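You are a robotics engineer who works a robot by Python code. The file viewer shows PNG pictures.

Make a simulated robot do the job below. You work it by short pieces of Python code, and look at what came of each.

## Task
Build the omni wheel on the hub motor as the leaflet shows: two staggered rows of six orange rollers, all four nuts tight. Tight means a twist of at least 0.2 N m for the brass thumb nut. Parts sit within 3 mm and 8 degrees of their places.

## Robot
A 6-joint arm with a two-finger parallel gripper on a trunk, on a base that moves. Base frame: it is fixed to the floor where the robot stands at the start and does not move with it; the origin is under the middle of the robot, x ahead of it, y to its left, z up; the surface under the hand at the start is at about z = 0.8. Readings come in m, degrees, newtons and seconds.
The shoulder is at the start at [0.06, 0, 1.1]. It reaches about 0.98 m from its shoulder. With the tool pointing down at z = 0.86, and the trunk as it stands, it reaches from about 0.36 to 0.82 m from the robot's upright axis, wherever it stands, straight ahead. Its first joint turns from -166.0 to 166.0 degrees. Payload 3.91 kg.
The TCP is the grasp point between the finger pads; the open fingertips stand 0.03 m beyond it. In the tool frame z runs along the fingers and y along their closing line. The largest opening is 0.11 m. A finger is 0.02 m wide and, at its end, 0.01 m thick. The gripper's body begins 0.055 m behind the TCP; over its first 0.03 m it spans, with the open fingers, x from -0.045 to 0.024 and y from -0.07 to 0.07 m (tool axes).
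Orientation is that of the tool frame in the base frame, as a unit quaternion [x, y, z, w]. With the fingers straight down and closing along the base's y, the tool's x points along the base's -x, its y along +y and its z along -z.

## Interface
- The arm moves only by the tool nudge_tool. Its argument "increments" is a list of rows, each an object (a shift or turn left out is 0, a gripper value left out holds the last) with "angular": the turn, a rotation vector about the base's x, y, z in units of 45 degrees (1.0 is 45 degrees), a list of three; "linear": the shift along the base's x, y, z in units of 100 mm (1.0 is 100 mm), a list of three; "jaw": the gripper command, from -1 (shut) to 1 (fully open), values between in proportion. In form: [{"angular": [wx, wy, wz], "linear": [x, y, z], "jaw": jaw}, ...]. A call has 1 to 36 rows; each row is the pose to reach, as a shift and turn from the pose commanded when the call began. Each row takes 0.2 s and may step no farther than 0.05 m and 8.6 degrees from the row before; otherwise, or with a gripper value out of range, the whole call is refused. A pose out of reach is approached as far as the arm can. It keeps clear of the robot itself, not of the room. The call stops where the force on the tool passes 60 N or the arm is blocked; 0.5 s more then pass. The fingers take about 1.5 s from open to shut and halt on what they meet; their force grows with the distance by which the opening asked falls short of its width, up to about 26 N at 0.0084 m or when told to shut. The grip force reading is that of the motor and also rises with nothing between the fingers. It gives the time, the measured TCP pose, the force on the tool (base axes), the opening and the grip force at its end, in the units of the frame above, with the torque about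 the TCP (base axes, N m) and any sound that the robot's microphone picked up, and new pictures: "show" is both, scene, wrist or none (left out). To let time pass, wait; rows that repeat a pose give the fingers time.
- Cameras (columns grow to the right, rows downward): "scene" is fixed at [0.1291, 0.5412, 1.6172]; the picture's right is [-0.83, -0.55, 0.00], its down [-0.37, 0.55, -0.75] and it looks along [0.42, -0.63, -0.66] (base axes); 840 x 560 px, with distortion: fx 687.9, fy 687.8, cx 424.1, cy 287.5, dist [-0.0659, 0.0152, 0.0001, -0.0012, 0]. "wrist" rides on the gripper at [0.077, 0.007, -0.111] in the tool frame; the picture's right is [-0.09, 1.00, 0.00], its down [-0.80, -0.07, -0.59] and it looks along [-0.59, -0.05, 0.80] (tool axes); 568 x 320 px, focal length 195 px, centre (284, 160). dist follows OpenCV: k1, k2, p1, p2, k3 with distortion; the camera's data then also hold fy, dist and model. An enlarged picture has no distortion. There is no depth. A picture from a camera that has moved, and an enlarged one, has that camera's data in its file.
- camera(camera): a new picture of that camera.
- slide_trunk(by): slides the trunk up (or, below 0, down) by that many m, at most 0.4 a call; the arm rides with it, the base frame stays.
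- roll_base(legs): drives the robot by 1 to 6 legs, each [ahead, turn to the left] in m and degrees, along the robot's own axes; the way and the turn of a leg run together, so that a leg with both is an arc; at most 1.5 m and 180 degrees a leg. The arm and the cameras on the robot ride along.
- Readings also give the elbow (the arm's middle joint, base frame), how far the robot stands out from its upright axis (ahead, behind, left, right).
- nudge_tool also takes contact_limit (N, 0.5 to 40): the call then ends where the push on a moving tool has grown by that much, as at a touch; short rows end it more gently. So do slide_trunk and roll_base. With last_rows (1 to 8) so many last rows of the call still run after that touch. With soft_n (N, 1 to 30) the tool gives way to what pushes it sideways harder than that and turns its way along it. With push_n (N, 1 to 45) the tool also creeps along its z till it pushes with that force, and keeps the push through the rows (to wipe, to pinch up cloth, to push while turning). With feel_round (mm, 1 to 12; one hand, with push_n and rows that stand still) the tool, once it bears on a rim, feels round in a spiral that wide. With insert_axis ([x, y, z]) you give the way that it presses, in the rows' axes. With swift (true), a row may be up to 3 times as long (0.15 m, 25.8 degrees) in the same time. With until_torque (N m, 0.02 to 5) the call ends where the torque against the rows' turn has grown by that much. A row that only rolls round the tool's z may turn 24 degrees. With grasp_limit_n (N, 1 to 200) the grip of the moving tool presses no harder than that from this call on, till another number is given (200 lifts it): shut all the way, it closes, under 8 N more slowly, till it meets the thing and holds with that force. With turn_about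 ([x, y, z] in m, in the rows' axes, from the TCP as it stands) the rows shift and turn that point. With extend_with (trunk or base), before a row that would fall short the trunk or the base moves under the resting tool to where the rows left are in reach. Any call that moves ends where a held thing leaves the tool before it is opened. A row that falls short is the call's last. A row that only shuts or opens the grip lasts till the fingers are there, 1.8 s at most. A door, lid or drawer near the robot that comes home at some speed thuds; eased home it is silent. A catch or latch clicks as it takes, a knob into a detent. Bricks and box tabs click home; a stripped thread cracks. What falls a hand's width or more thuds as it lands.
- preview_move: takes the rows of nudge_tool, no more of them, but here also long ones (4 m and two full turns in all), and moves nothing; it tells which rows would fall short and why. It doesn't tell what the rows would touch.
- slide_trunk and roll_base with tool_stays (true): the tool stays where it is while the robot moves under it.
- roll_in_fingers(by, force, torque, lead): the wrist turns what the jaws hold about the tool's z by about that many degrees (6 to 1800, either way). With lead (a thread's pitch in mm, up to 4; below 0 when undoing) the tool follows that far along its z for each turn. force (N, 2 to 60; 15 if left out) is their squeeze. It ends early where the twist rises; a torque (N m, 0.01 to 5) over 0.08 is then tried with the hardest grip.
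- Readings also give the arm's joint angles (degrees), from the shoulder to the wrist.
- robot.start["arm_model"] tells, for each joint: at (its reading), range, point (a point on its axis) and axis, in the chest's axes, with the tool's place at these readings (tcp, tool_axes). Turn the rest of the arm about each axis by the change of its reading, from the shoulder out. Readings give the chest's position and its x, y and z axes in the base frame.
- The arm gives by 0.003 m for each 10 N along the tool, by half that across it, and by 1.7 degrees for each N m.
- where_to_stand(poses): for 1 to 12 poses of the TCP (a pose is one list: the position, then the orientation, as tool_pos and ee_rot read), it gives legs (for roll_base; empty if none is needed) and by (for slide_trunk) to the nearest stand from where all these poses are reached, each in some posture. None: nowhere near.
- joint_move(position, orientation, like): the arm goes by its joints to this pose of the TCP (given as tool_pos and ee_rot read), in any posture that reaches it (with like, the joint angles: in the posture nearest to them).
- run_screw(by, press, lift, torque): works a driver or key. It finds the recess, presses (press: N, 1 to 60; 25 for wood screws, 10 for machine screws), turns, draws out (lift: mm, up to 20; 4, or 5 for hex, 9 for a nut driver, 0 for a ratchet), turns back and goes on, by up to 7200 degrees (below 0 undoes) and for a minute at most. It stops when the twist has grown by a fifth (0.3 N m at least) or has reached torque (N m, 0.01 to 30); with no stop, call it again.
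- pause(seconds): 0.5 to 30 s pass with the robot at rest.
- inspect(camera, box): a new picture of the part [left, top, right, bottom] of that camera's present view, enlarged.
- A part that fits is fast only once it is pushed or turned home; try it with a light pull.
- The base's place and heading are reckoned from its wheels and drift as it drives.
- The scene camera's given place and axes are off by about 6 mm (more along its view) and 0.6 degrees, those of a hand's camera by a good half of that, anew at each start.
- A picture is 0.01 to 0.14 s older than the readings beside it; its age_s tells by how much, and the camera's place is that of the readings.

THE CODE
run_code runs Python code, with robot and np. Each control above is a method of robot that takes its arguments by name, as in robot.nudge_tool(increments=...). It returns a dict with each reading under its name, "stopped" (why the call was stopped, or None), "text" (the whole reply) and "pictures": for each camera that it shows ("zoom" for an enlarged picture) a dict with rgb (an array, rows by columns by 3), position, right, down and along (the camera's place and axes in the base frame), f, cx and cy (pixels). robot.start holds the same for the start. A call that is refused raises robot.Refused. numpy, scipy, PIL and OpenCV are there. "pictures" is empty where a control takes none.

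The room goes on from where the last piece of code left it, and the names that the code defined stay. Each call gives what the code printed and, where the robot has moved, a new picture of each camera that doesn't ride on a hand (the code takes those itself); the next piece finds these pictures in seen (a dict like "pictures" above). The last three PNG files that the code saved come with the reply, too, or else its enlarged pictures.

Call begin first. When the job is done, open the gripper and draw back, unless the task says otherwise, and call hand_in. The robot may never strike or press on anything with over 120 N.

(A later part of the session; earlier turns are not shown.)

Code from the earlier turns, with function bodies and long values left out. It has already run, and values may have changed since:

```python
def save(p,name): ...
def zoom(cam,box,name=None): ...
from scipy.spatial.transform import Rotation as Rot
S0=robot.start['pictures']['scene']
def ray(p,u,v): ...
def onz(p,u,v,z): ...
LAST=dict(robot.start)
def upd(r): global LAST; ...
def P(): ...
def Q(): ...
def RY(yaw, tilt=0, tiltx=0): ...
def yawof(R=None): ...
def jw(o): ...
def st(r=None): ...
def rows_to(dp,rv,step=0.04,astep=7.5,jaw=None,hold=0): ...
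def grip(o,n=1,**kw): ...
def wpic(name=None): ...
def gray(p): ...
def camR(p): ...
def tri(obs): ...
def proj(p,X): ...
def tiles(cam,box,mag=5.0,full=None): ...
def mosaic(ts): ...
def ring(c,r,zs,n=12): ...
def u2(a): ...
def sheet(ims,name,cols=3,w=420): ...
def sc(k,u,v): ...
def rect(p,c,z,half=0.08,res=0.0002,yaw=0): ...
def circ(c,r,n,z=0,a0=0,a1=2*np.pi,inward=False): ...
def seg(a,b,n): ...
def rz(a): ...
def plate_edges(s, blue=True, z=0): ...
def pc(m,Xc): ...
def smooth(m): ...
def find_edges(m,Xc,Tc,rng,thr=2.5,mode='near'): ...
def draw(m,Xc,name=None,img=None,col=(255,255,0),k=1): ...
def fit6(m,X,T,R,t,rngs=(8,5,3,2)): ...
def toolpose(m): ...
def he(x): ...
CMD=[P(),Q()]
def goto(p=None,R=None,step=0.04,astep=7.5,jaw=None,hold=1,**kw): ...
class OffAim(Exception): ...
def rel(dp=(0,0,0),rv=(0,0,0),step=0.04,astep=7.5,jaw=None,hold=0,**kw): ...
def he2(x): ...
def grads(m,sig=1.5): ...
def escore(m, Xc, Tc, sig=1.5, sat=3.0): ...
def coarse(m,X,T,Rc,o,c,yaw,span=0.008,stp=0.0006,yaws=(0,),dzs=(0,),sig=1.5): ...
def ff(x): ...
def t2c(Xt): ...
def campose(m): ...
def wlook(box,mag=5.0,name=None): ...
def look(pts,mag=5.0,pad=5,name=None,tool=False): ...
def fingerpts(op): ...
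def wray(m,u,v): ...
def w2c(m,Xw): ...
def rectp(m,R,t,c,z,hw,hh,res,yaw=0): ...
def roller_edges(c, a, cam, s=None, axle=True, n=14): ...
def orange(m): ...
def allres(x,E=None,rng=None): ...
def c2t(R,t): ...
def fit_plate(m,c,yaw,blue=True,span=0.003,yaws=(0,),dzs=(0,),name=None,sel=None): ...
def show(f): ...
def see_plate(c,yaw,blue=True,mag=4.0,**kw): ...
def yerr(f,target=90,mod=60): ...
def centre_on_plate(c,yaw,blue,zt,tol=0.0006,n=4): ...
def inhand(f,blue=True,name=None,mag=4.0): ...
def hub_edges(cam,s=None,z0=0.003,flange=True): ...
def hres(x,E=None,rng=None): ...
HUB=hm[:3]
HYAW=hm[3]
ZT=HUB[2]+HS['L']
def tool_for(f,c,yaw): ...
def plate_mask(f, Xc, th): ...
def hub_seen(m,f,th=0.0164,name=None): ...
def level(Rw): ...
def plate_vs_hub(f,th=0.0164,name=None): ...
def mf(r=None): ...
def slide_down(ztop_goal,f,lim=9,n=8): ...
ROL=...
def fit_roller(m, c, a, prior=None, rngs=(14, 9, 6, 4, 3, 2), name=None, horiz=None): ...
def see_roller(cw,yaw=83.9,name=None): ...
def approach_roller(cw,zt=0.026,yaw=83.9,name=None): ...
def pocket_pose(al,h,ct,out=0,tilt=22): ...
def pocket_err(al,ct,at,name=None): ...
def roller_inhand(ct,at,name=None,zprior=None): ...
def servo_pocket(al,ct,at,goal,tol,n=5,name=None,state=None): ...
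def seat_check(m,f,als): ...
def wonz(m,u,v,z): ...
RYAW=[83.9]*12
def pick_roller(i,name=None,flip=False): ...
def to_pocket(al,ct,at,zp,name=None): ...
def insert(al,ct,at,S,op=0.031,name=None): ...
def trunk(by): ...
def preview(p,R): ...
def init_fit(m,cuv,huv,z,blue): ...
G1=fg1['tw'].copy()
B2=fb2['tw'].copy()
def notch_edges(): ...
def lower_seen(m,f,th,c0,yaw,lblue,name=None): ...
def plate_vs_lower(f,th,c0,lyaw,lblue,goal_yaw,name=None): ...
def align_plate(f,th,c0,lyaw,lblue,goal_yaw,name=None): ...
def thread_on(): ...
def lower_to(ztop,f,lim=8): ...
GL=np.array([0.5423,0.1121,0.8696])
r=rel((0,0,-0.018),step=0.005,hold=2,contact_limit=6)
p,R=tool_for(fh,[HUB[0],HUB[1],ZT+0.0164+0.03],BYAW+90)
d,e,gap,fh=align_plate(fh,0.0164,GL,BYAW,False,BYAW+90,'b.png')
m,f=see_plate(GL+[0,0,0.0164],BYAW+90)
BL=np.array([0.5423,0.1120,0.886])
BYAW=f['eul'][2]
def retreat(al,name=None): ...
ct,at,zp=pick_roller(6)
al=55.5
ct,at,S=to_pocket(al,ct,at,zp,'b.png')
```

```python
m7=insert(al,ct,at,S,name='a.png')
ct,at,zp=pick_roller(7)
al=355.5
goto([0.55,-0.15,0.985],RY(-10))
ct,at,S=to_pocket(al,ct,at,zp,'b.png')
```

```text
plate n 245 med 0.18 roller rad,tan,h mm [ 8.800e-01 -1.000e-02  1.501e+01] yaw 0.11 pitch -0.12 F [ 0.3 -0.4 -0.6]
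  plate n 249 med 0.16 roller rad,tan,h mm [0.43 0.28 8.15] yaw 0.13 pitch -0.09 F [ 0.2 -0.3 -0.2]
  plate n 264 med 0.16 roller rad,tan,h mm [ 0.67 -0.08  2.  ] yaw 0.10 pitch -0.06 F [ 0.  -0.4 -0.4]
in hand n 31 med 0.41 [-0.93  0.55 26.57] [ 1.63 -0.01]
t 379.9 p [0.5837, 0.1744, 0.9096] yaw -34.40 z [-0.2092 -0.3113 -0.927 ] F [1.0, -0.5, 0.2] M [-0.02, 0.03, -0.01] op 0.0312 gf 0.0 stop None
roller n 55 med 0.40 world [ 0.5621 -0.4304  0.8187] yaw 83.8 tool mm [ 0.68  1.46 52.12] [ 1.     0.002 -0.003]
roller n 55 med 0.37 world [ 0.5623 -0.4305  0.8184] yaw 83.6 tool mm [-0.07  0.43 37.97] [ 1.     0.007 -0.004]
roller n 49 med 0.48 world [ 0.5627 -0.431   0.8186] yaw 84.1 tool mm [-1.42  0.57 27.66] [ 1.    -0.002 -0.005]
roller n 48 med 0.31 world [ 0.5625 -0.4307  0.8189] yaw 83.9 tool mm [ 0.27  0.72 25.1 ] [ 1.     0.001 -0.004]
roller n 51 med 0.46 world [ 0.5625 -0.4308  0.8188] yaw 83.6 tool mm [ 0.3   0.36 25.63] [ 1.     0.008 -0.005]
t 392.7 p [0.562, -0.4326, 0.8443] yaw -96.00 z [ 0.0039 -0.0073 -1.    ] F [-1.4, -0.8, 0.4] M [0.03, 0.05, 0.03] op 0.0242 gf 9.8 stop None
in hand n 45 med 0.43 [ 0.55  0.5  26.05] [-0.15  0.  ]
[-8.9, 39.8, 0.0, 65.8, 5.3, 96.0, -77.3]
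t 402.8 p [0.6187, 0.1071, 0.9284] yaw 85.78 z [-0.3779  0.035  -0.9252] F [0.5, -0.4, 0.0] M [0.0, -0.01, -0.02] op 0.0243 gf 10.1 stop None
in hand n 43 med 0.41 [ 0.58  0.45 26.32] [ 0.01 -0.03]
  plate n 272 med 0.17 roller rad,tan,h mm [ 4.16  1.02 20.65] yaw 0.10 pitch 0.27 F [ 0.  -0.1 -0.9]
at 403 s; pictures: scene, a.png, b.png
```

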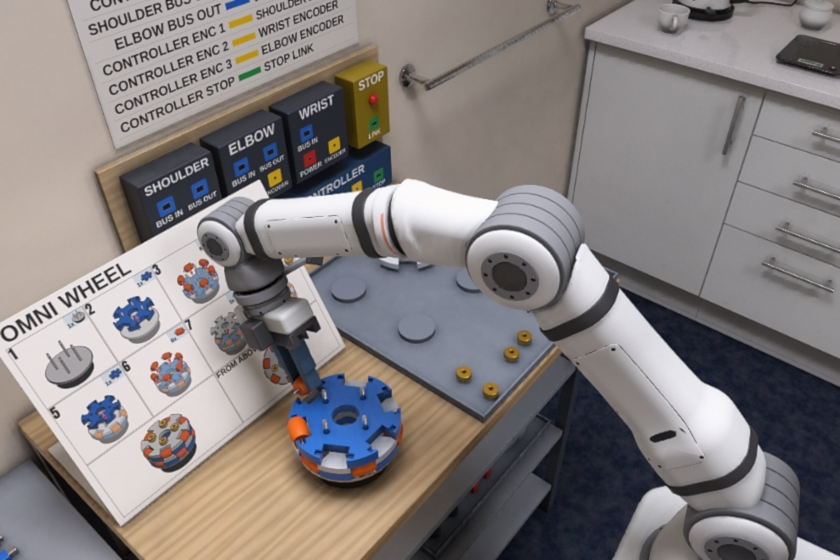

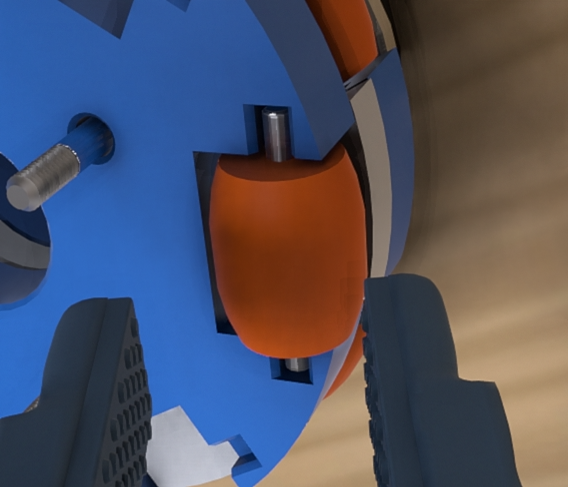

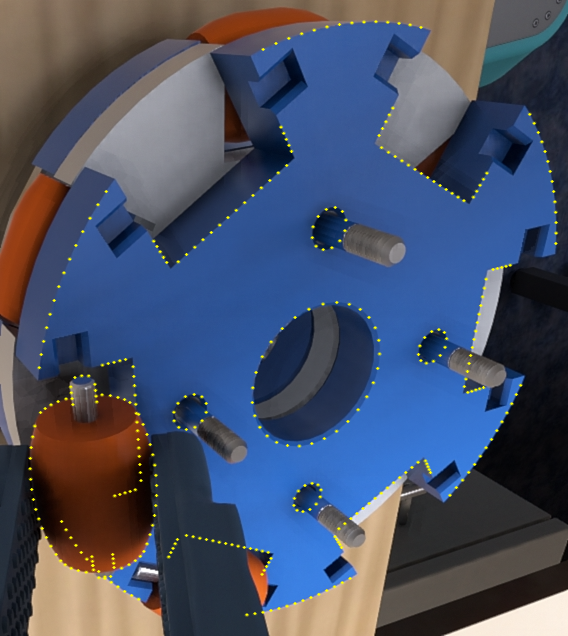

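```python
m8=insert(al,ct,at,S,op=0.0295,name='a.png')
goto([0.57,-0.1,0.99],RY(10))
ct,at,zp=pick_roller(8)
al=175.5
goto([0.50,-0.12,0.985],RY(20))
p,R=pocket_pose(al,0.06,ct,out=0.02); print(preview([p[0],p[1],0.985],R)['text'])
ct,at,S=to_pocket(al,ct,at,zp,'b.png')
```

```text
plate n 272 med 0.18 roller rad,tan,h mm [ 1.25 -0.11 16.24] yaw 0.09 pitch 0.25 F [ 0.6 -0.2 -0.1]
  plate n 269 med 0.17 roller rad,tan,h mm [-0.12 -0.39  7.81] yaw 0.09 pitch 0.26 F [ 0.3 -0.5 -0.1]
  plate n 281 med 0.18 roller rad,tan,h mm [ 0.47 -0.22  1.64] yaw 0.01 pitch 0.23 F [-1.1  0.4  0.8]
in hand n 30 med 0.49 [ 0.75  0.43 26.16] [-0.75  0.01]
t 407.6 p [0.6166, 0.1056, 0.9081] yaw 85.78 z [-0.3779  0.035  -0.9252] F [0.9, 0.5, 0.1] M [-0.03, 0.02, -0.02] op 0.0291 gf 0.0 stop None
roller n 57 med 0.46 world [ 0.6147 -0.4363  0.819 ] yaw 83.8 tool mm [-0.14  2.84 52.95] [ 1.     0.004 -0.004]
roller n 58 med 0.37 world [ 0.6146 -0.436   0.819 ] yaw 83.2 tool mm [ 0.26 -0.71 37.38] [ 1.     0.014 -0.005]
roller n 53 med 0.46 world [ 0.6136 -0.437   0.8187] yaw 83.3 tool mm [ 2.000e-02 -5.200e-01  2.588e+01] [ 1.     0.013 -0.004]
roller n 52 med 0.41 world [ 0.6139 -0.4368  0.8192] yaw 83.6 tool mm [-0.14  0.65 26.42] [ 1.     0.007 -0.003]
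t 422.5 p [0.6139, -0.4368, 0.8451] yaw -96.00 z [ 0.0015  0.0013 -1.    ] F [-1.6, 0.4, 1.2] M [0.0, 0.02, -0.02] op 0.0243 gf 9.8 stop None
in hand n 46 med 0.58 [-0.3   0.45 26.36] [0.24 0.03]
every row is in reach
[-21.3, -3.1, 0.0, 128.0, -15.8, 36.2, -53.1]
t 433.1 p [0.4617, 0.1185, 0.9288] yaw 85.62 z [ 0.374  -0.0282 -0.927 ] F [0.2, 0.4, 0.4] M [-0.02, -0.02, 0.0] op 0.0243 gf 10.3 stop None
in hand n 42 med 0.20 [-0.42  0.37 26.75] [-0.05 -0.  ]
  plate n 250 med 0.19 roller rad,tan,h mm [ 6.47 -0.5  20.34] yaw 0.13 pitch 0.07 F [-0. -0. -0.]
at 433 s; pictures: scene, a.png, b.png
```

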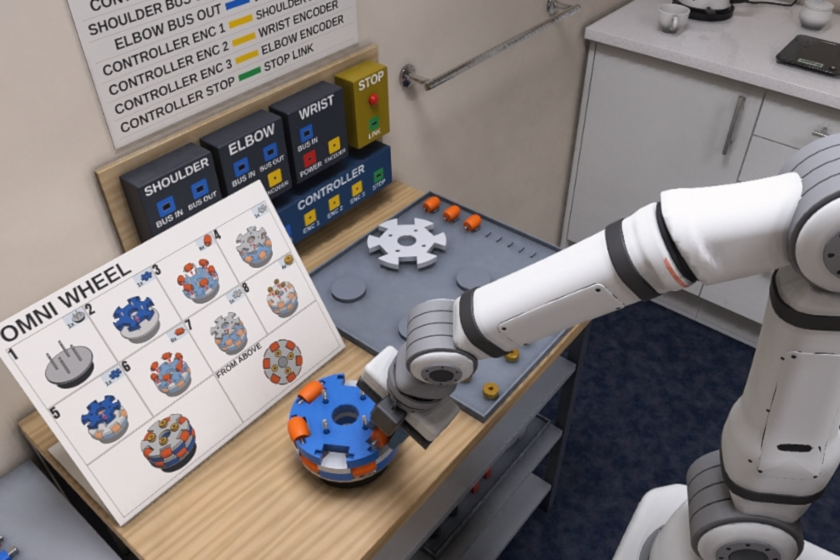

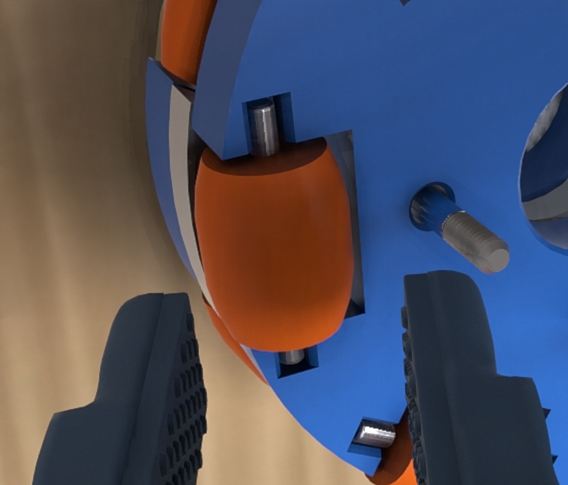

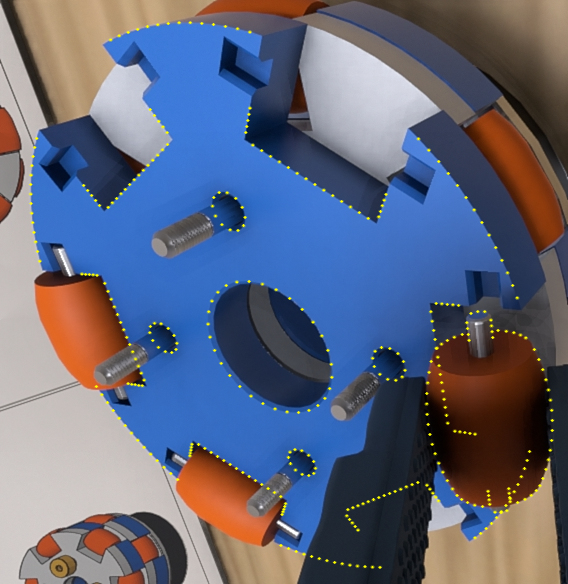

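```python
m9=insert(al,ct,at,S,op=0.0295,name='a.png')
goto([0.47,0.0,1.03],RY(0)); goto([0.36,-0.2,1.08],RY(-30),hold=1); st()
wpic('b.png')
pl=lambda p,R: [float(x) for x in p]+[float(x) for x in R.as_quat()]
print(robot.where_to_stand(poses=[pl(ROL[11]+[0,0,0.025],RY(-96)),pl(ROL[11]+[0,0,0.13],RY(-96)),pl(*pocket_pose(115.5,0,ct)),pl(*pocket_pose(295.5,0,ct))])['text'])
goto([0.15,-0.40,1.08],RY(-90),hold=1); st()
wpic('c.png')
```

```text
plate n 257 med 0.18 roller rad,tan,h mm [ 0.65 -1.12 16.63] yaw 0.13 pitch 0.06 F [-0.5 -0.3 -0.2]
  plate n 257 med 0.20 roller rad,tan,h mm [ 0.89  0.31 16.41] yaw 0.14 pitch 0.02 F [-0.3 -0.3  0.1]
  plate n 255 med 0.18 roller rad,tan,h mm [ 0.35 -0.12  8.4 ] yaw 0.16 pitch 0.02 F [-0.   0.3 -0.3]
  plate n 267 med 0.19 roller rad,tan,h mm [-0.17  0.02  1.83] yaw 0.11 pitch 0.04 F [ 0.  -0.1 -0.2]
in hand n 32 med 0.23 [-0.42  0.43 26.66] [0.26 0.  ]
t 439.1 p [0.4688, 0.1171, 0.9097] yaw 85.62 z [ 0.374  -0.0282 -0.927 ] F [-0.5, -1.1, -0.6] M [0.0, 0.02, -0.02] op 0.0292 gf 0.1 stop None
t 447.0 p [0.3614, -0.1988, 1.0795] yaw -29.91 z [ 0.001   0.0039 -1.    ] F [0.0, 0.1, 0.0] M [-0.02, 0.02, -0.01] op 0.0292 gf 0.0 stop None
legs: [[0.0, -71.6], [0.2372, 0.0], [0.0, 71.6]]
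by: 0.1
t 450.0 p [0.1473, -0.3991, 1.0798] yaw -89.76 z [-0.      0.0028 -1.    ] F [-0.9, 0.9, 0.1] M [0.01, -0.01, 0.0] op 0.0292 gf 0.0 stop None
at 450 s; pictures: scene, a.png, b.png, c.png
```

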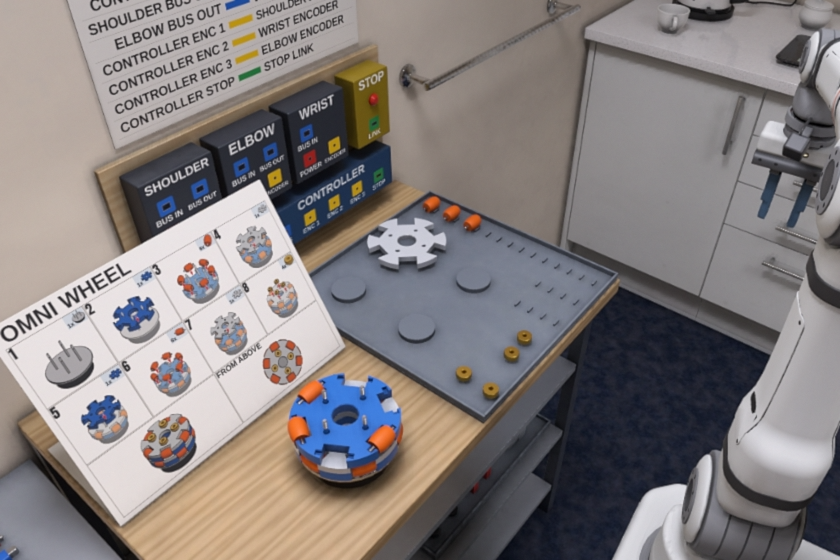

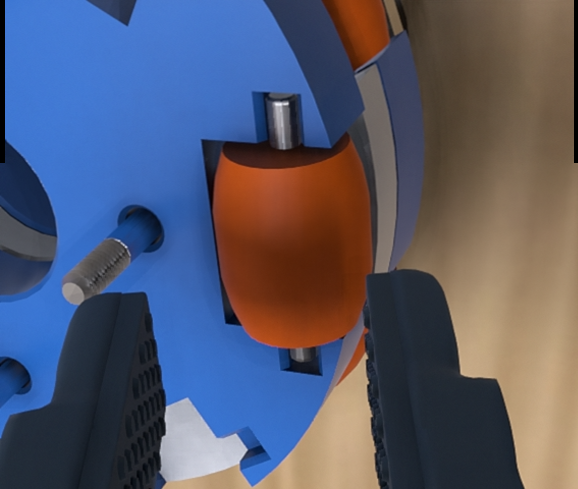

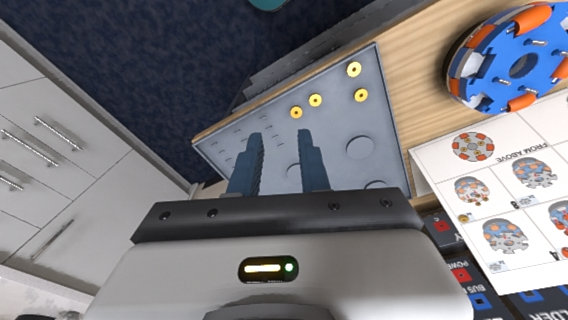

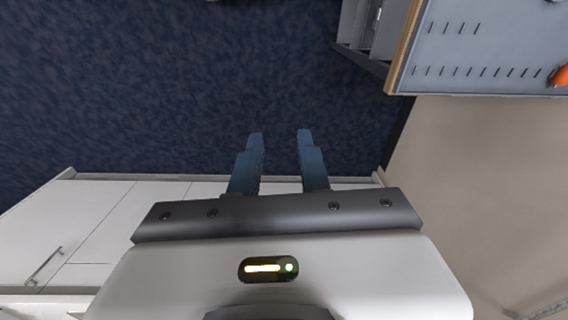

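```python
goto([0.33,-0.22,1.09],RY(-45)); goto([0.40,-0.04,1.10],RY(-10))
r=upd(robot.slide_trunk(by=0.05)); CMD[0]=CMD[0]+[0,0,0.05]
r=upd(robot.roll_base(legs=[[0,-84],[0.21,0],[0,76]])); print(r['text'])
CMD[:]=[P(),Q()]
```

```text
time: 464.8
tool_pos: [0.417, -0.307, 1.1493]
ee_rot: [0.156, 0.988, 0.001, 0.001]
ft_force: [-0.2, 0.8, 0.6]
moment: [-0.03, -0.03, -0.01]
opening: 0.0292
grasp_force: 0.1
joint angles: [6.7, -9.7, 0.0, 108.1, 0.1, 81.6, 3.1]
elbow: [0.0595, -0.2117, 1.3735]
trunk travel left (down, up): [-0.396, 0.214]
robot x, y, heading: [0.0275, -0.2146, -8.1]
stands out: [0.446, 0.26, 0.263, 0.263]
chest position: [0.0281, -0.2106, 0.9701]
chest axes: [[0.9897, -0.1428, 0.0], [0.1428, 0.9897, -0.0001], [0.0, 0.0001, 1.0]]
at 465 s; pictures: scene
```

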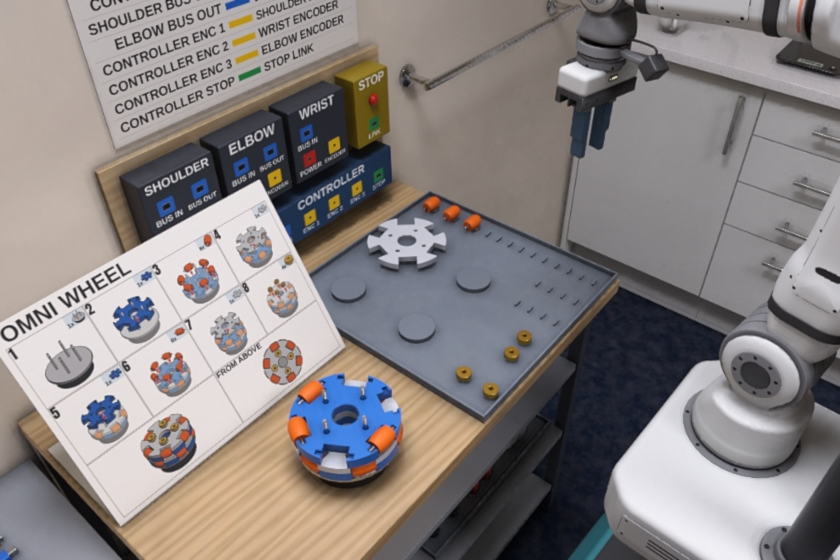

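```python
ERR=[]
goto([0.50,-0.05,1.02],RY(30),jaw=1); goto([0.525,0.10,0.985],RY(30),hold=2); st()
m=look(ring(BL,0.095,[BL[2]],24),4); f1=fit_plate(m,BL,BYAW,True,span=0.014,yaws=(-2,-1,0,1,2),name='a.png'); show(f1)
goto([0.56,-0.12,0.99],RY(0)); goto([G1[0]-0.03,G1[1],0.94],RY(-24),hold=2); st()
m=look(ring(G1,0.095,[G1[2]],24),4); f2=fit_plate(m,G1,5.9,False,span=0.014,yaws=(-2,-1,0,1,2),name='b.png'); show(f2)
print(BL,BYAW,G1, np.round(ERR,4))
```

```text
t 468.8 p [0.5244, 0.1013, 0.9858] yaw 29.91 z [ 0.0024 -0.0014 -1.    ] F [-0.5, 0.3, -0.2] M [0.0, -0.01, 0.01] op 0.1102 gf 0.1 stop None
n 305 med 0.16 world [0.5431 0.1161 0.8857] [-4.0000e-02  7.0000e-02  1.7596e+02] tool mm [-22.79   3.46  99.82] [-8.0000e-02 -0.0000e+00  1.4605e+02]
t 472.3 p [0.7072, -0.3166, 0.9408] yaw -23.90 z [-0.0055  0.0032 -1.    ] F [0.2, -0.5, -0.6] M [0.04, 0.01, 0.0] op 0.1102 gf 0.0 stop None
n 352 med 0.10 world [ 0.7403 -0.3105  0.8269] [-0.04 -0.02  6.27] tool mm [-28.89  19.26 113.34] [-0.2  -0.32 30.24]
[0.5423 0.112  0.886 ] 175.49213248952393 [ 0.73616298 -0.31533635  0.8268    ] [[ 0.0005  0.0005 -0.0013  0.081   0.1403  0.0178]
 [-0.0006  0.0013  0.0008 -0.081  -0.1404 -0.0929]
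 [-0.0005  0.0018 -0.0014  0.2292 -0.      0.2292]
 [ 0.001  -0.0013  0.0008  0.1836  0.3125  0.0987]]
at 472 s; pictures: scene, a.png, b.png
```

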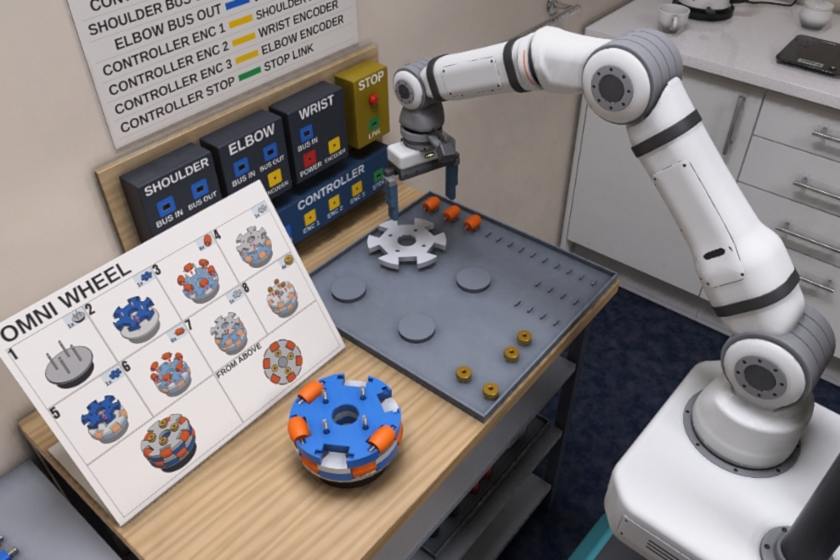

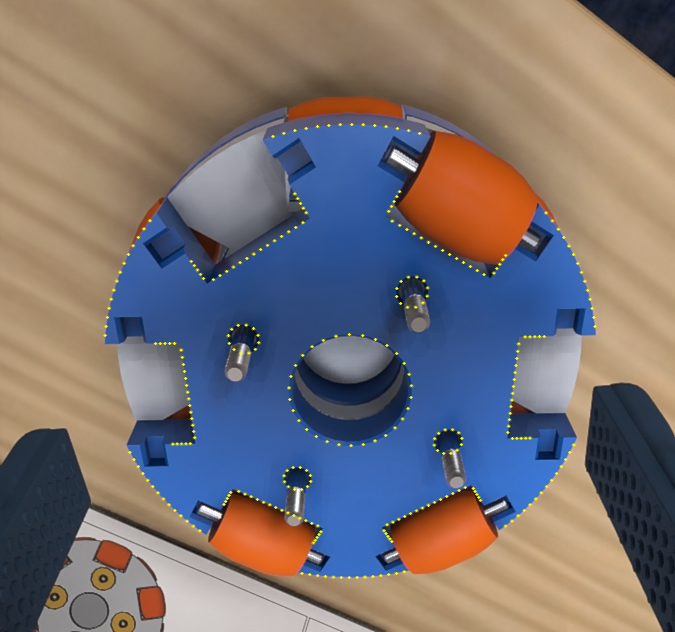

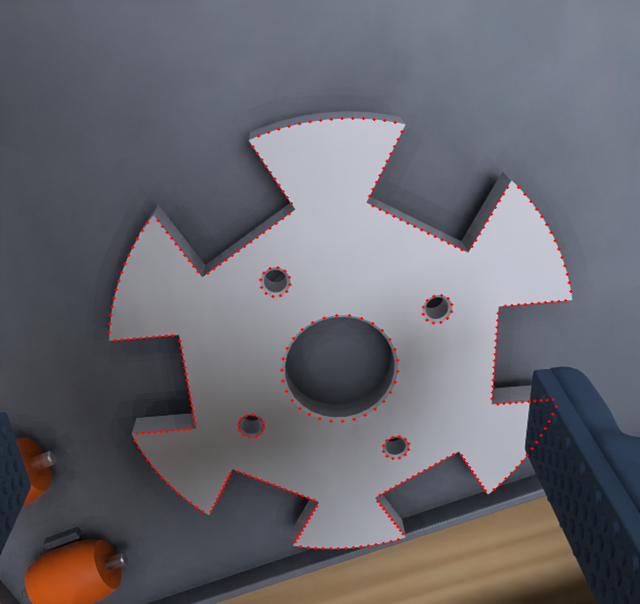

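```python
oldBL=BL.copy(); BL=np.array([0.5433,0.1159,0.886]); BYAW=175.95
def TF(p): return rz(0.43).apply(np.array(p)-oldBL)+BL
ROL=[TF(p) for p in ROL]; RYAW=[y+0.43 for y in RYAW]; G1=np.array([0.7402,-0.3106,0.8268]); HUB=TF(HUB); HYAW+=0.43
goto([0.64,-0.40,1.0],RY(0,-15),hold=2); st()
m=wlook([0,0,568,320],1.5,'a.png'); mS=m
zoom('scene',[320,50,480,230],'b.png')
```

```text
t 473.7 p [0.6394, -0.4013, 1.0008] yaw 0.02 z [ 0.2598  0.002  -0.9656] F [0.9, 0.2, 0.5] M [0.0, -0.01, 0.03] op 0.1102 gf 0.2 stop None
at 474 s; pictures: scene, a.png, b.png
```

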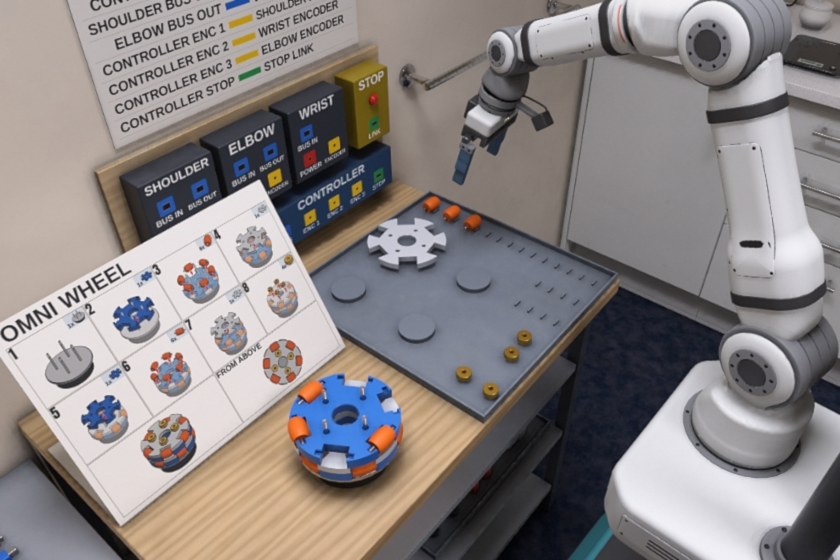

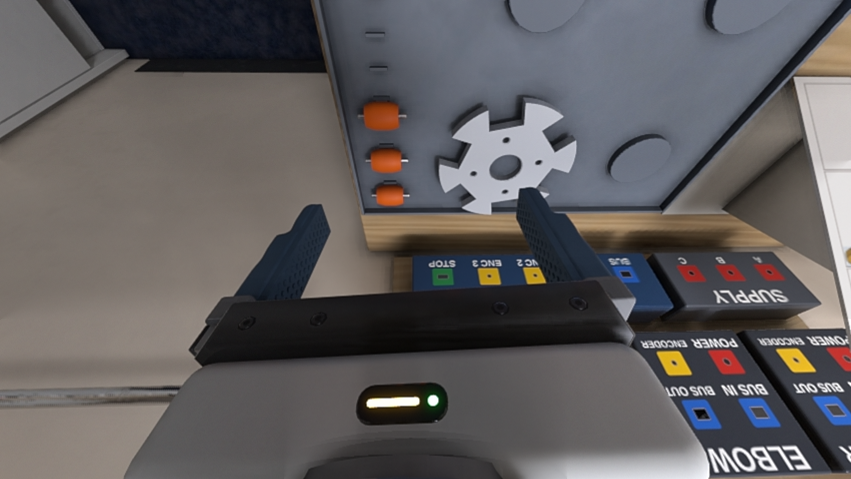

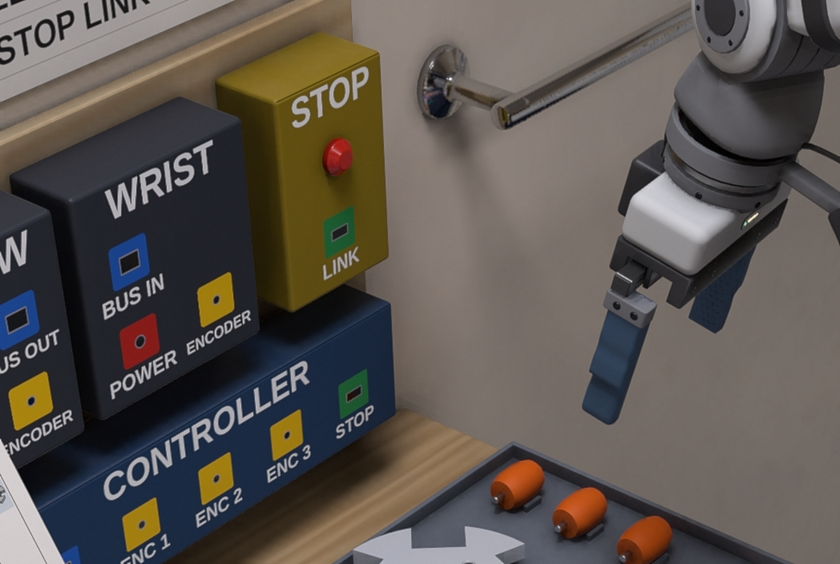

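```python
a=tri([ray(S0,379,176),wray(mS,443,276)]);print('stop socket',a)
print('enc3',tri([ray(S0,358,189),wray(mS,489,276)]))
print('wrist power',tri([ray(S0,310,159),wray(mS,726,362)]))
nrm=np.r_[u2(-6.1),0]
for nm,(u,v) in dict(button=(373,100),top=(387,68),bot=(389,131)).items():
    o,d=ray(S0,u,v); print(nm,(o+d*((a[0]-o)@nrm)/(d@nrm)).round(3))
print(ROL[11], (a[0]-ROL[11])@nrm)
print(preview(ROL[11]+[0,0,0.14],RY(-95.7))['text'],preview(ROL[11]+[0,0,0.025],RY(-95.7))['text'])
```

```text
stop socket (array([ 0.855331  , -0.38790194,  0.88567358]), [0.0052, 0.0052])
enc3 (array([ 0.86140532, -0.32721438,  0.88629294]), [0.0056, 0.0056])
wrist power (array([ 0.81072386, -0.15794873,  1.0348995 ]), [0.0111, 0.0111])
button [ 0.856 -0.384  1.045]
top [ 0.851 -0.424  1.093]
bot [ 0.852 -0.424  0.965]
[ 0.77413311 -0.44728349  0.8185    ] 0.07442802028987397
every row is in reach every row is in reach
at 474 s; pictures: scene
```

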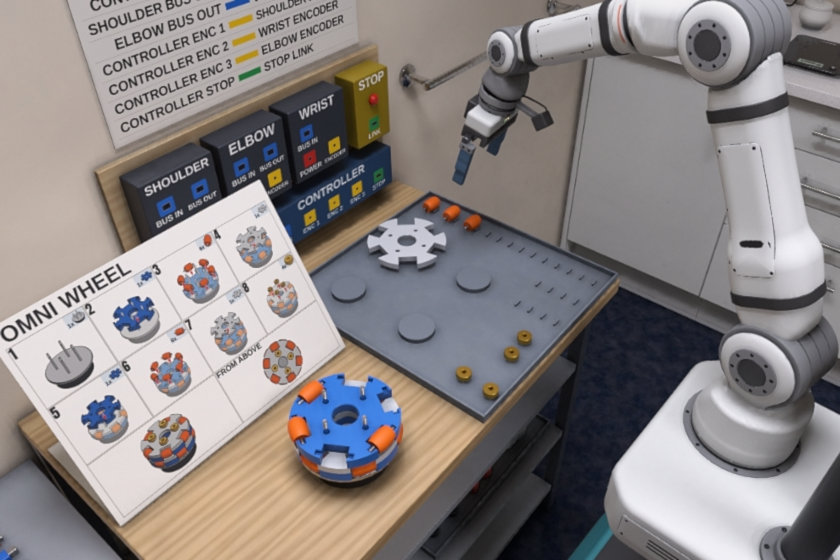

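```python
goto([0.62,-0.50,1.03],RY(10,-35),hold=2); st(); print(LAST['joint angles'])
mS2=wlook([130,60,460,230],2.5,'a.png')
goto([0.62,-0.33,1.03],RY(-15,-35),hold=2); st()
mS3=wlook([130,60,460,230],2.5,'b.png')
```

```text
t 474.7 p [0.6208, -0.5012, 1.0335] yaw 9.80 z [ 0.5693  0.095  -0.8166] F [0.1, -0.1, 0.6] M [0.01, 0.01, -0.03] op 0.1102 gf 0.0 stop None
[27.7, 19.3, 0.0, 97.8, 37.3, 42.9, -69.2]
t 476.6 p [0.6223, -0.329, 1.0318] yaw -15.38 z [ 0.5527 -0.1551 -0.8188] F [-0.2, 0.7, -0.1] M [-0.03, 0.03, 0.01] op 0.1102 gf 0.2 stop None
at 477 s; pictures: scene, a.png, b.png
```

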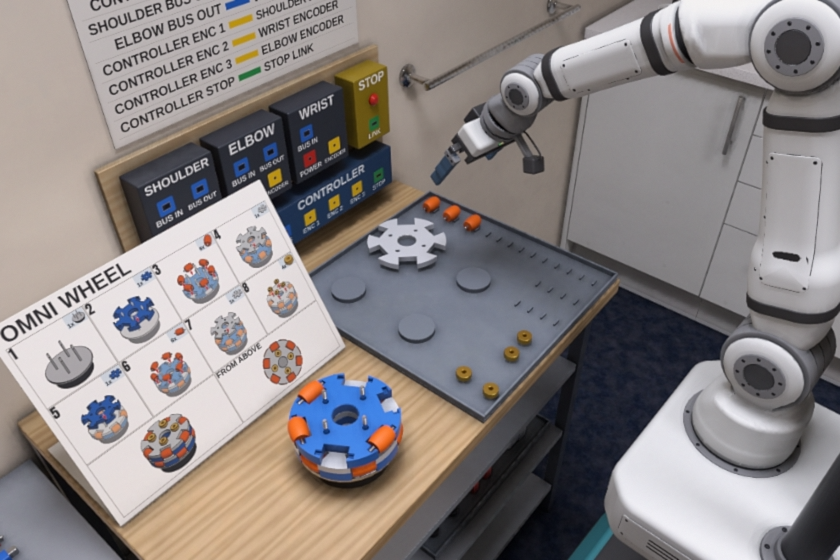

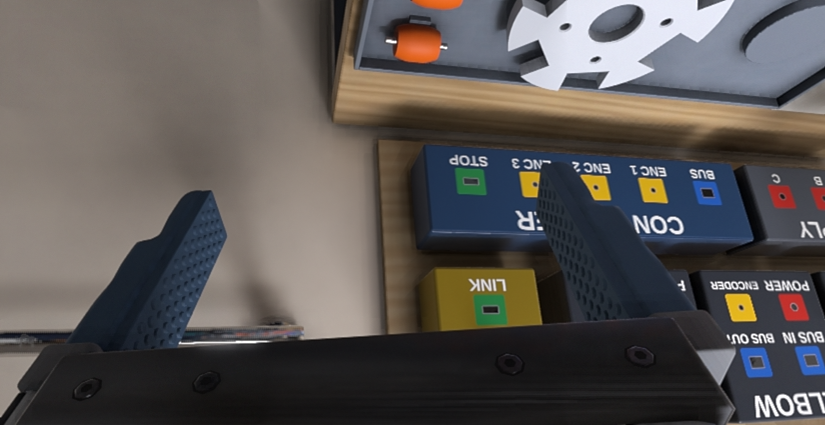

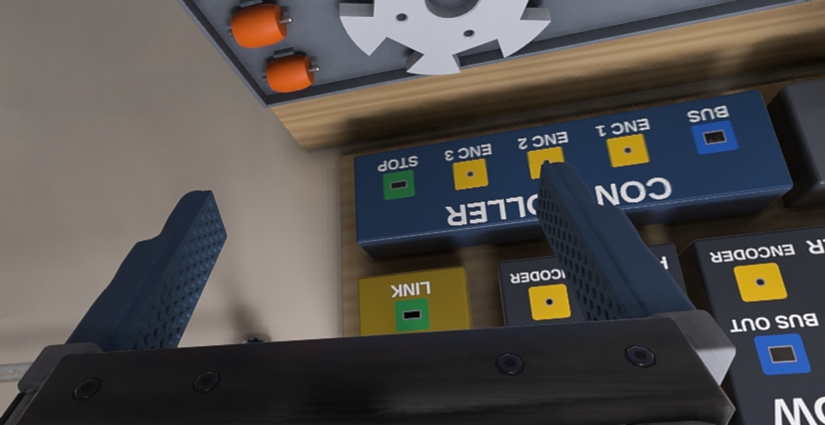

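```python
for nm,a,b in [('stop socket',(471,181),(399,185)),('link',(490,310),(412,315)),('enc1',(653,190),(628,150)),('blue top corner',(431,233),(357,242)),('yellow low corner',(435,268),(359,278))]:
    p,e=tri([wray(mS2,*a),wray(mS3,*b)]); print(nm,p.round(4),e,'rel to roller',rz(5.7).apply(p-ROL[11]).round(3))
p,e=tri([wray(mS2,301,332),ray(S0,425,85)]);print('rail end',p.round(3),e,rz(5.7).apply(p-ROL[11]).round(3))
```

```text
stop socket [ 0.8615 -0.3894  0.8891] [0.0002, 0.0002] rel to roller [0.081 0.066 0.071]
link [ 0.8626 -0.3857  1.0042] [0.0001, 0.0001] rel to roller [0.082 0.07  0.186]
enc1 [ 0.8801 -0.2044  0.8889] [0.0, 0.0] rel to roller [0.081 0.252 0.07 ]
blue top corner [ 0.8597 -0.4295  0.9371] [0.0009, 0.0009] rel to roller [0.083 0.026 0.119]
yellow low corner [ 0.8595 -0.4288  0.9686] [0.0002, 0.0002] rel to roller [0.083 0.027 0.15 ]
rail end [ 0.842 -0.536  1.02 ] [0.0003, 0.0003] [ 0.076 -0.081  0.202]
at 477 s; pictures: none, as the robot has not moved
```

```python
def pick_roller(i,name=None,lean=0):
    cw=ROL[i]; yaw=RYAW[i]-180
    R=Rot.from_rotvec(-np.radians(lean)*np.r_[u2(RYAW[i]),0])*RY(yaw)
    pre=np.array([min(cw[0],0.66),cw[1],0.96])
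    goto(pre,R,jaw=jw(0.038))
    goto(cw-R.apply([0,0,0.08]),step=0.025,**({'contact_limit':6} if lean else {})); assert not LAST['stopped']
    goto(cw-R.apply([0,0,0.054]),hold=2,step=0.015)
    ct,at=approach_roller(cw,yaw=RYAW[i]); zp=ct[2]+0.0003
    grip(0.021,2); st(); assert 0.0225<LAST['opening']<0.027
    rel(-R.apply([0,0,0.03]),step=0.01,hold=1)
    ct,at,n=roller_inhand(ct,at,name,zprior=zp); assert n>30
    rel(-R.apply([0,0,0.02]))
    goto([min(cw[0],0.66),cw[1],0.95],RY(yaw),step=0.03)
    return ct,at,zp
goto([0.60,-0.36,1.0],RY(-30))
ct,at,zp=pick_roller(9)
al=BYAW-60
goto([0.55,-0.12,0.985],RY(-10))
p,R=pocket_pose(al,0.06,ct,out=0.02); print(preview([p[0],p[1],0.985],R)['text'])
ct,at,S=to_pocket(al,ct,at,zp,'b.png')
```

```text
roller n 59 med 0.65 world [ 0.6705 -0.4376  0.8193] yaw 83.3 tool mm [-0.44 -0.73 54.09] [1.    0.017 0.003]
roller n 58 med 0.55 world [ 0.6704 -0.4371  0.8195] yaw 83.7 tool mm [-3.000e-02  5.700e-01  3.675e+01] [ 1.    -0.003  0.001]
roller n 53 med 0.46 world [ 0.6709 -0.4371  0.8192] yaw 83.3 tool mm [ 0.19  0.93 26.48] [1.    0.003 0.002]
t 485.8 p [0.6703, -0.4372, 0.8463] yaw -96.49 z [-5.6e-03  3.0e-04 -1.0e+00] F [1.2, 0.5, 0.4] M [-0.01, 0.02, 0.0] op 0.0245 gf 8.9 stop None
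in hand n 46 med 0.50 [ 0.05  0.49 26.69] [-0.2   0.01]
every row is in reach
[-59.5, 36.4, 0.0, 79.2, -20.5, 75.2, 32.7]
t 496.1 p [0.5092, 0.1863, 0.9315] yaw 25.65 z [ 0.1634 -0.3373 -0.9271] F [0.3, 0.0, -0.3] M [-0.01, 0.03, 0.01] op 0.0245 gf 8.9 stop None
in hand n 51 med 0.48 [-0.27  0.45 27.3 ] [-0.37 -0.04]
  plate n 241 med 0.20 roller rad,tan,h mm [ 4.56 -1.64 22.58] yaw 0.21 pitch 0.33 F [ 0.2  0.  -0.3]
at 496 s; pictures: scene, b.png
```

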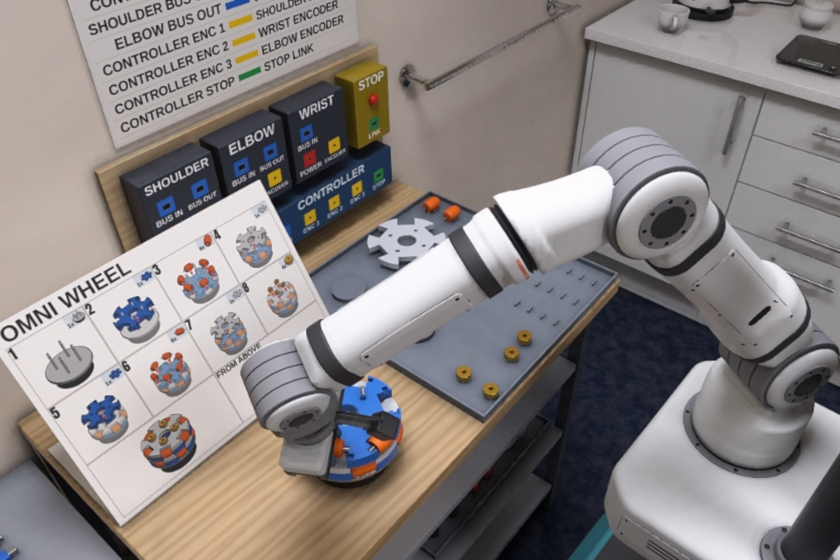

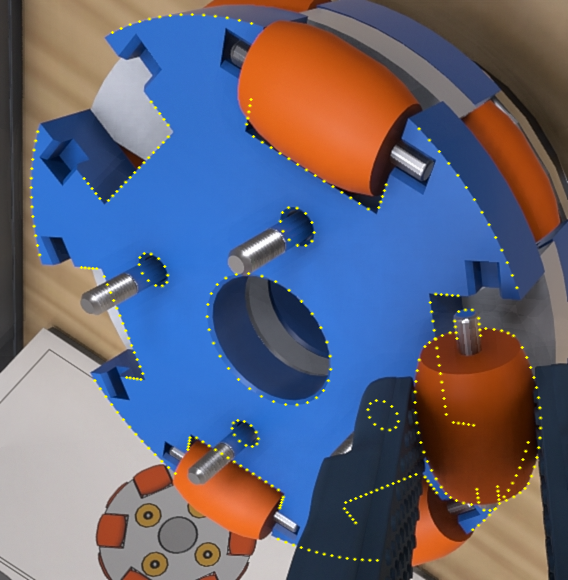

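```python
m10=insert(al,ct,at,S,name='a.png')
goto([0.55,-0.12,0.995],RY(-10))
ct,at,zp=pick_roller(10)
al=BYAW+60
goto([0.55,-0.15,0.985],RY(-50))
p,R=pocket_pose(al,0.06,ct,out=0.02); print(preview([p[0],p[1],0.985],R)['text'])
ct,at,S=to_pocket(al,ct,at,zp,'b.png')
```

```text
plate n 247 med 0.19 roller rad,tan,h mm [ 0.44  1.04 14.96] yaw 0.22 pitch 0.32 F [-0.4 -0.2 -0.2]
  plate n 247 med 0.18 roller rad,tan,h mm [ 0.62 -0.08 15.63] yaw 0.21 pitch 0.34 F [ 0.2  0.1 -0.3]
  plate n 246 med 0.20 roller rad,tan,h mm [ 1.64 -0.4   8.57] yaw 0.23 pitch 0.28 F [ 0.5  0.  -0.6]
  plate n 244 med 0.19 roller rad,tan,h mm [0.17 0.33 8.22] yaw 0.23 pitch 0.30 F [0.1 0.1 0.1]
  plate n 253 med 0.21 roller rad,tan,h mm [ 0.34 -0.25  2.66] yaw 0.22 pitch 0.30 F [ 0.2  0.2 -0.6]
in hand n 42 med 0.54 [-0.26  0.48 27.38] [-0.13 -0.  ]
t 502.7 p [0.5108, 0.1821, 0.9097] yaw 25.65 z [ 0.1634 -0.3373 -0.9271] F [0.5, 0.2, 0.4] M [0.01, 0.03, 0.03] op 0.0315 gf 0.1 stop None
roller n 60 med 0.62 world [ 0.7223 -0.4416  0.8193] yaw 83.6 tool mm [-0.21 -0.08 53.22] [1.    0.012 0.003]
roller n 60 med 0.54 world [ 0.722  -0.4416  0.8194] yaw 83.7 tool mm [ 0.24  0.51 38.27] [1.    0.002 0.003]
roller n 49 med 0.57 world [ 0.7227 -0.4426  0.8198] yaw 83.8 tool mm [-0.31  0.07 25.76] [ 1.    -0.     0.003]
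t 517.0 p [0.7225, -0.4426, 0.8461] yaw -96.16 z [-0.0012  0.0043 -1.    ] F [-0.4, 0.5, 0.3] M [0.02, 0.01, 0.02] op 0.0243 gf 10.2 stop None
in hand n 46 med 0.51 [-0.27  0.57 26.32] [ 0.37 -0.01]
every row is in reach
[-37.0, 11.0, 0.0, 119.9, 19.6, 30.9, 47.8]
t 525.8 p [0.4996, 0.0493, 0.9295] yaw -34.27 z [ 0.2085  0.3098 -0.9277] F [0.3, 0.1, 0.4] M [-0.01, 0.01, 0.02] op 0.0243 gf 10.6 stop None
in hand n 47 med 0.96 [-0.57  0.55 26.57] [-0.12 -0.05]
  plate n 254 med 0.18 roller rad,tan,h mm [ 3.51  0.   21.85] yaw 0.04 pitch -0.19 F [ 0.2  0.2 -0.3]
at 526 s; pictures: scene, a.png, b.png
```

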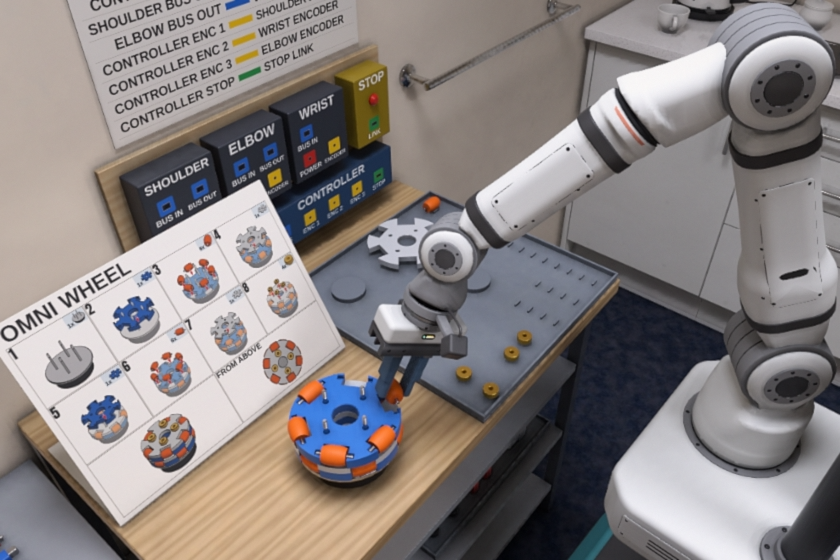

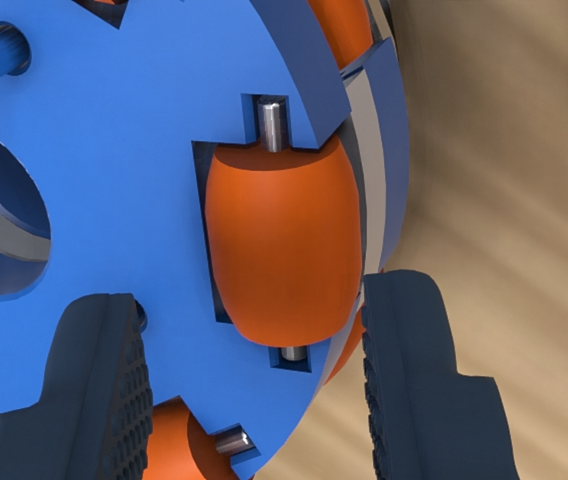

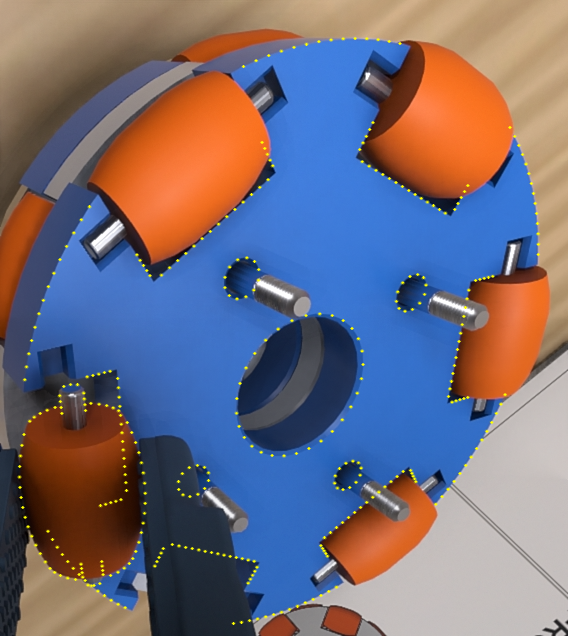

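```python
m11=insert(al,ct,at,S,name='a.png')
goto([0.55,-0.15,0.995],RY(-50))
cw=ROL[11]; Rl=Rot.from_rotvec(-np.radians(9)*np.r_[u2(RYAW[11]),0])*RY(RYAW[11]-180)
goto([0.66,cw[1],0.95],Rl,jaw=jw(0.038))
goto(cw-Rl.apply([0,0,0.075]),step=0.005,hold=2,contact_limit=5); st()
zoom('scene',[330,40,530,240],'b.png'); wpic('c.png')
```

```text
plate n 260 med 0.19 roller rad,tan,h mm [ 1.87  0.81 15.88] yaw 0.00 pitch -0.20 F [-0.2  0.2  0.2]
  plate n 254 med 0.19 roller rad,tan,h mm [ 0.92 -1.03 16.32] yaw 0.04 pitch -0.18 F [-0.2  0.2 -0.2]
  plate n 258 med 0.20 roller rad,tan,h mm [ 1.17  0.1  16.01] yaw 0.01 pitch -0.21 F [-0.5  0.4 -0.3]
  plate n 267 med 0.19 roller rad,tan,h mm [0.6  0.28 8.19] yaw 0.03 pitch -0.20 F [-0.2  0.1 -0.5]
  plate n 273 med 0.20 roller rad,tan,h mm [-0.24 -0.27  2.24] yaw 0.05 pitch -0.22 F [-0.6 -0.3 -0.4]
in hand n 32 med 0.57 [-0.5   0.43 26.69] [0.59 0.  ]
t 533.0 p [0.5009, 0.0542, 0.9099] yaw -34.14 z [ 0.2061  0.3105 -0.928 ] F [-0.2, -0.4, 0.7] M [0.01, -0.01, -0.03] op 0.0311 gf 0.1 stop None
t 545.7 p [0.7627, -0.4467, 0.8934] yaw -95.87 z [ 0.1574 -0.0137 -0.9874] F [-0.2, -0.8, -0.6] M [0.01, 0.0, -0.01] op 0.0384 gf 0.0 stop None
at 546 s; pictures: scene, a.png, b.png, c.png
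```

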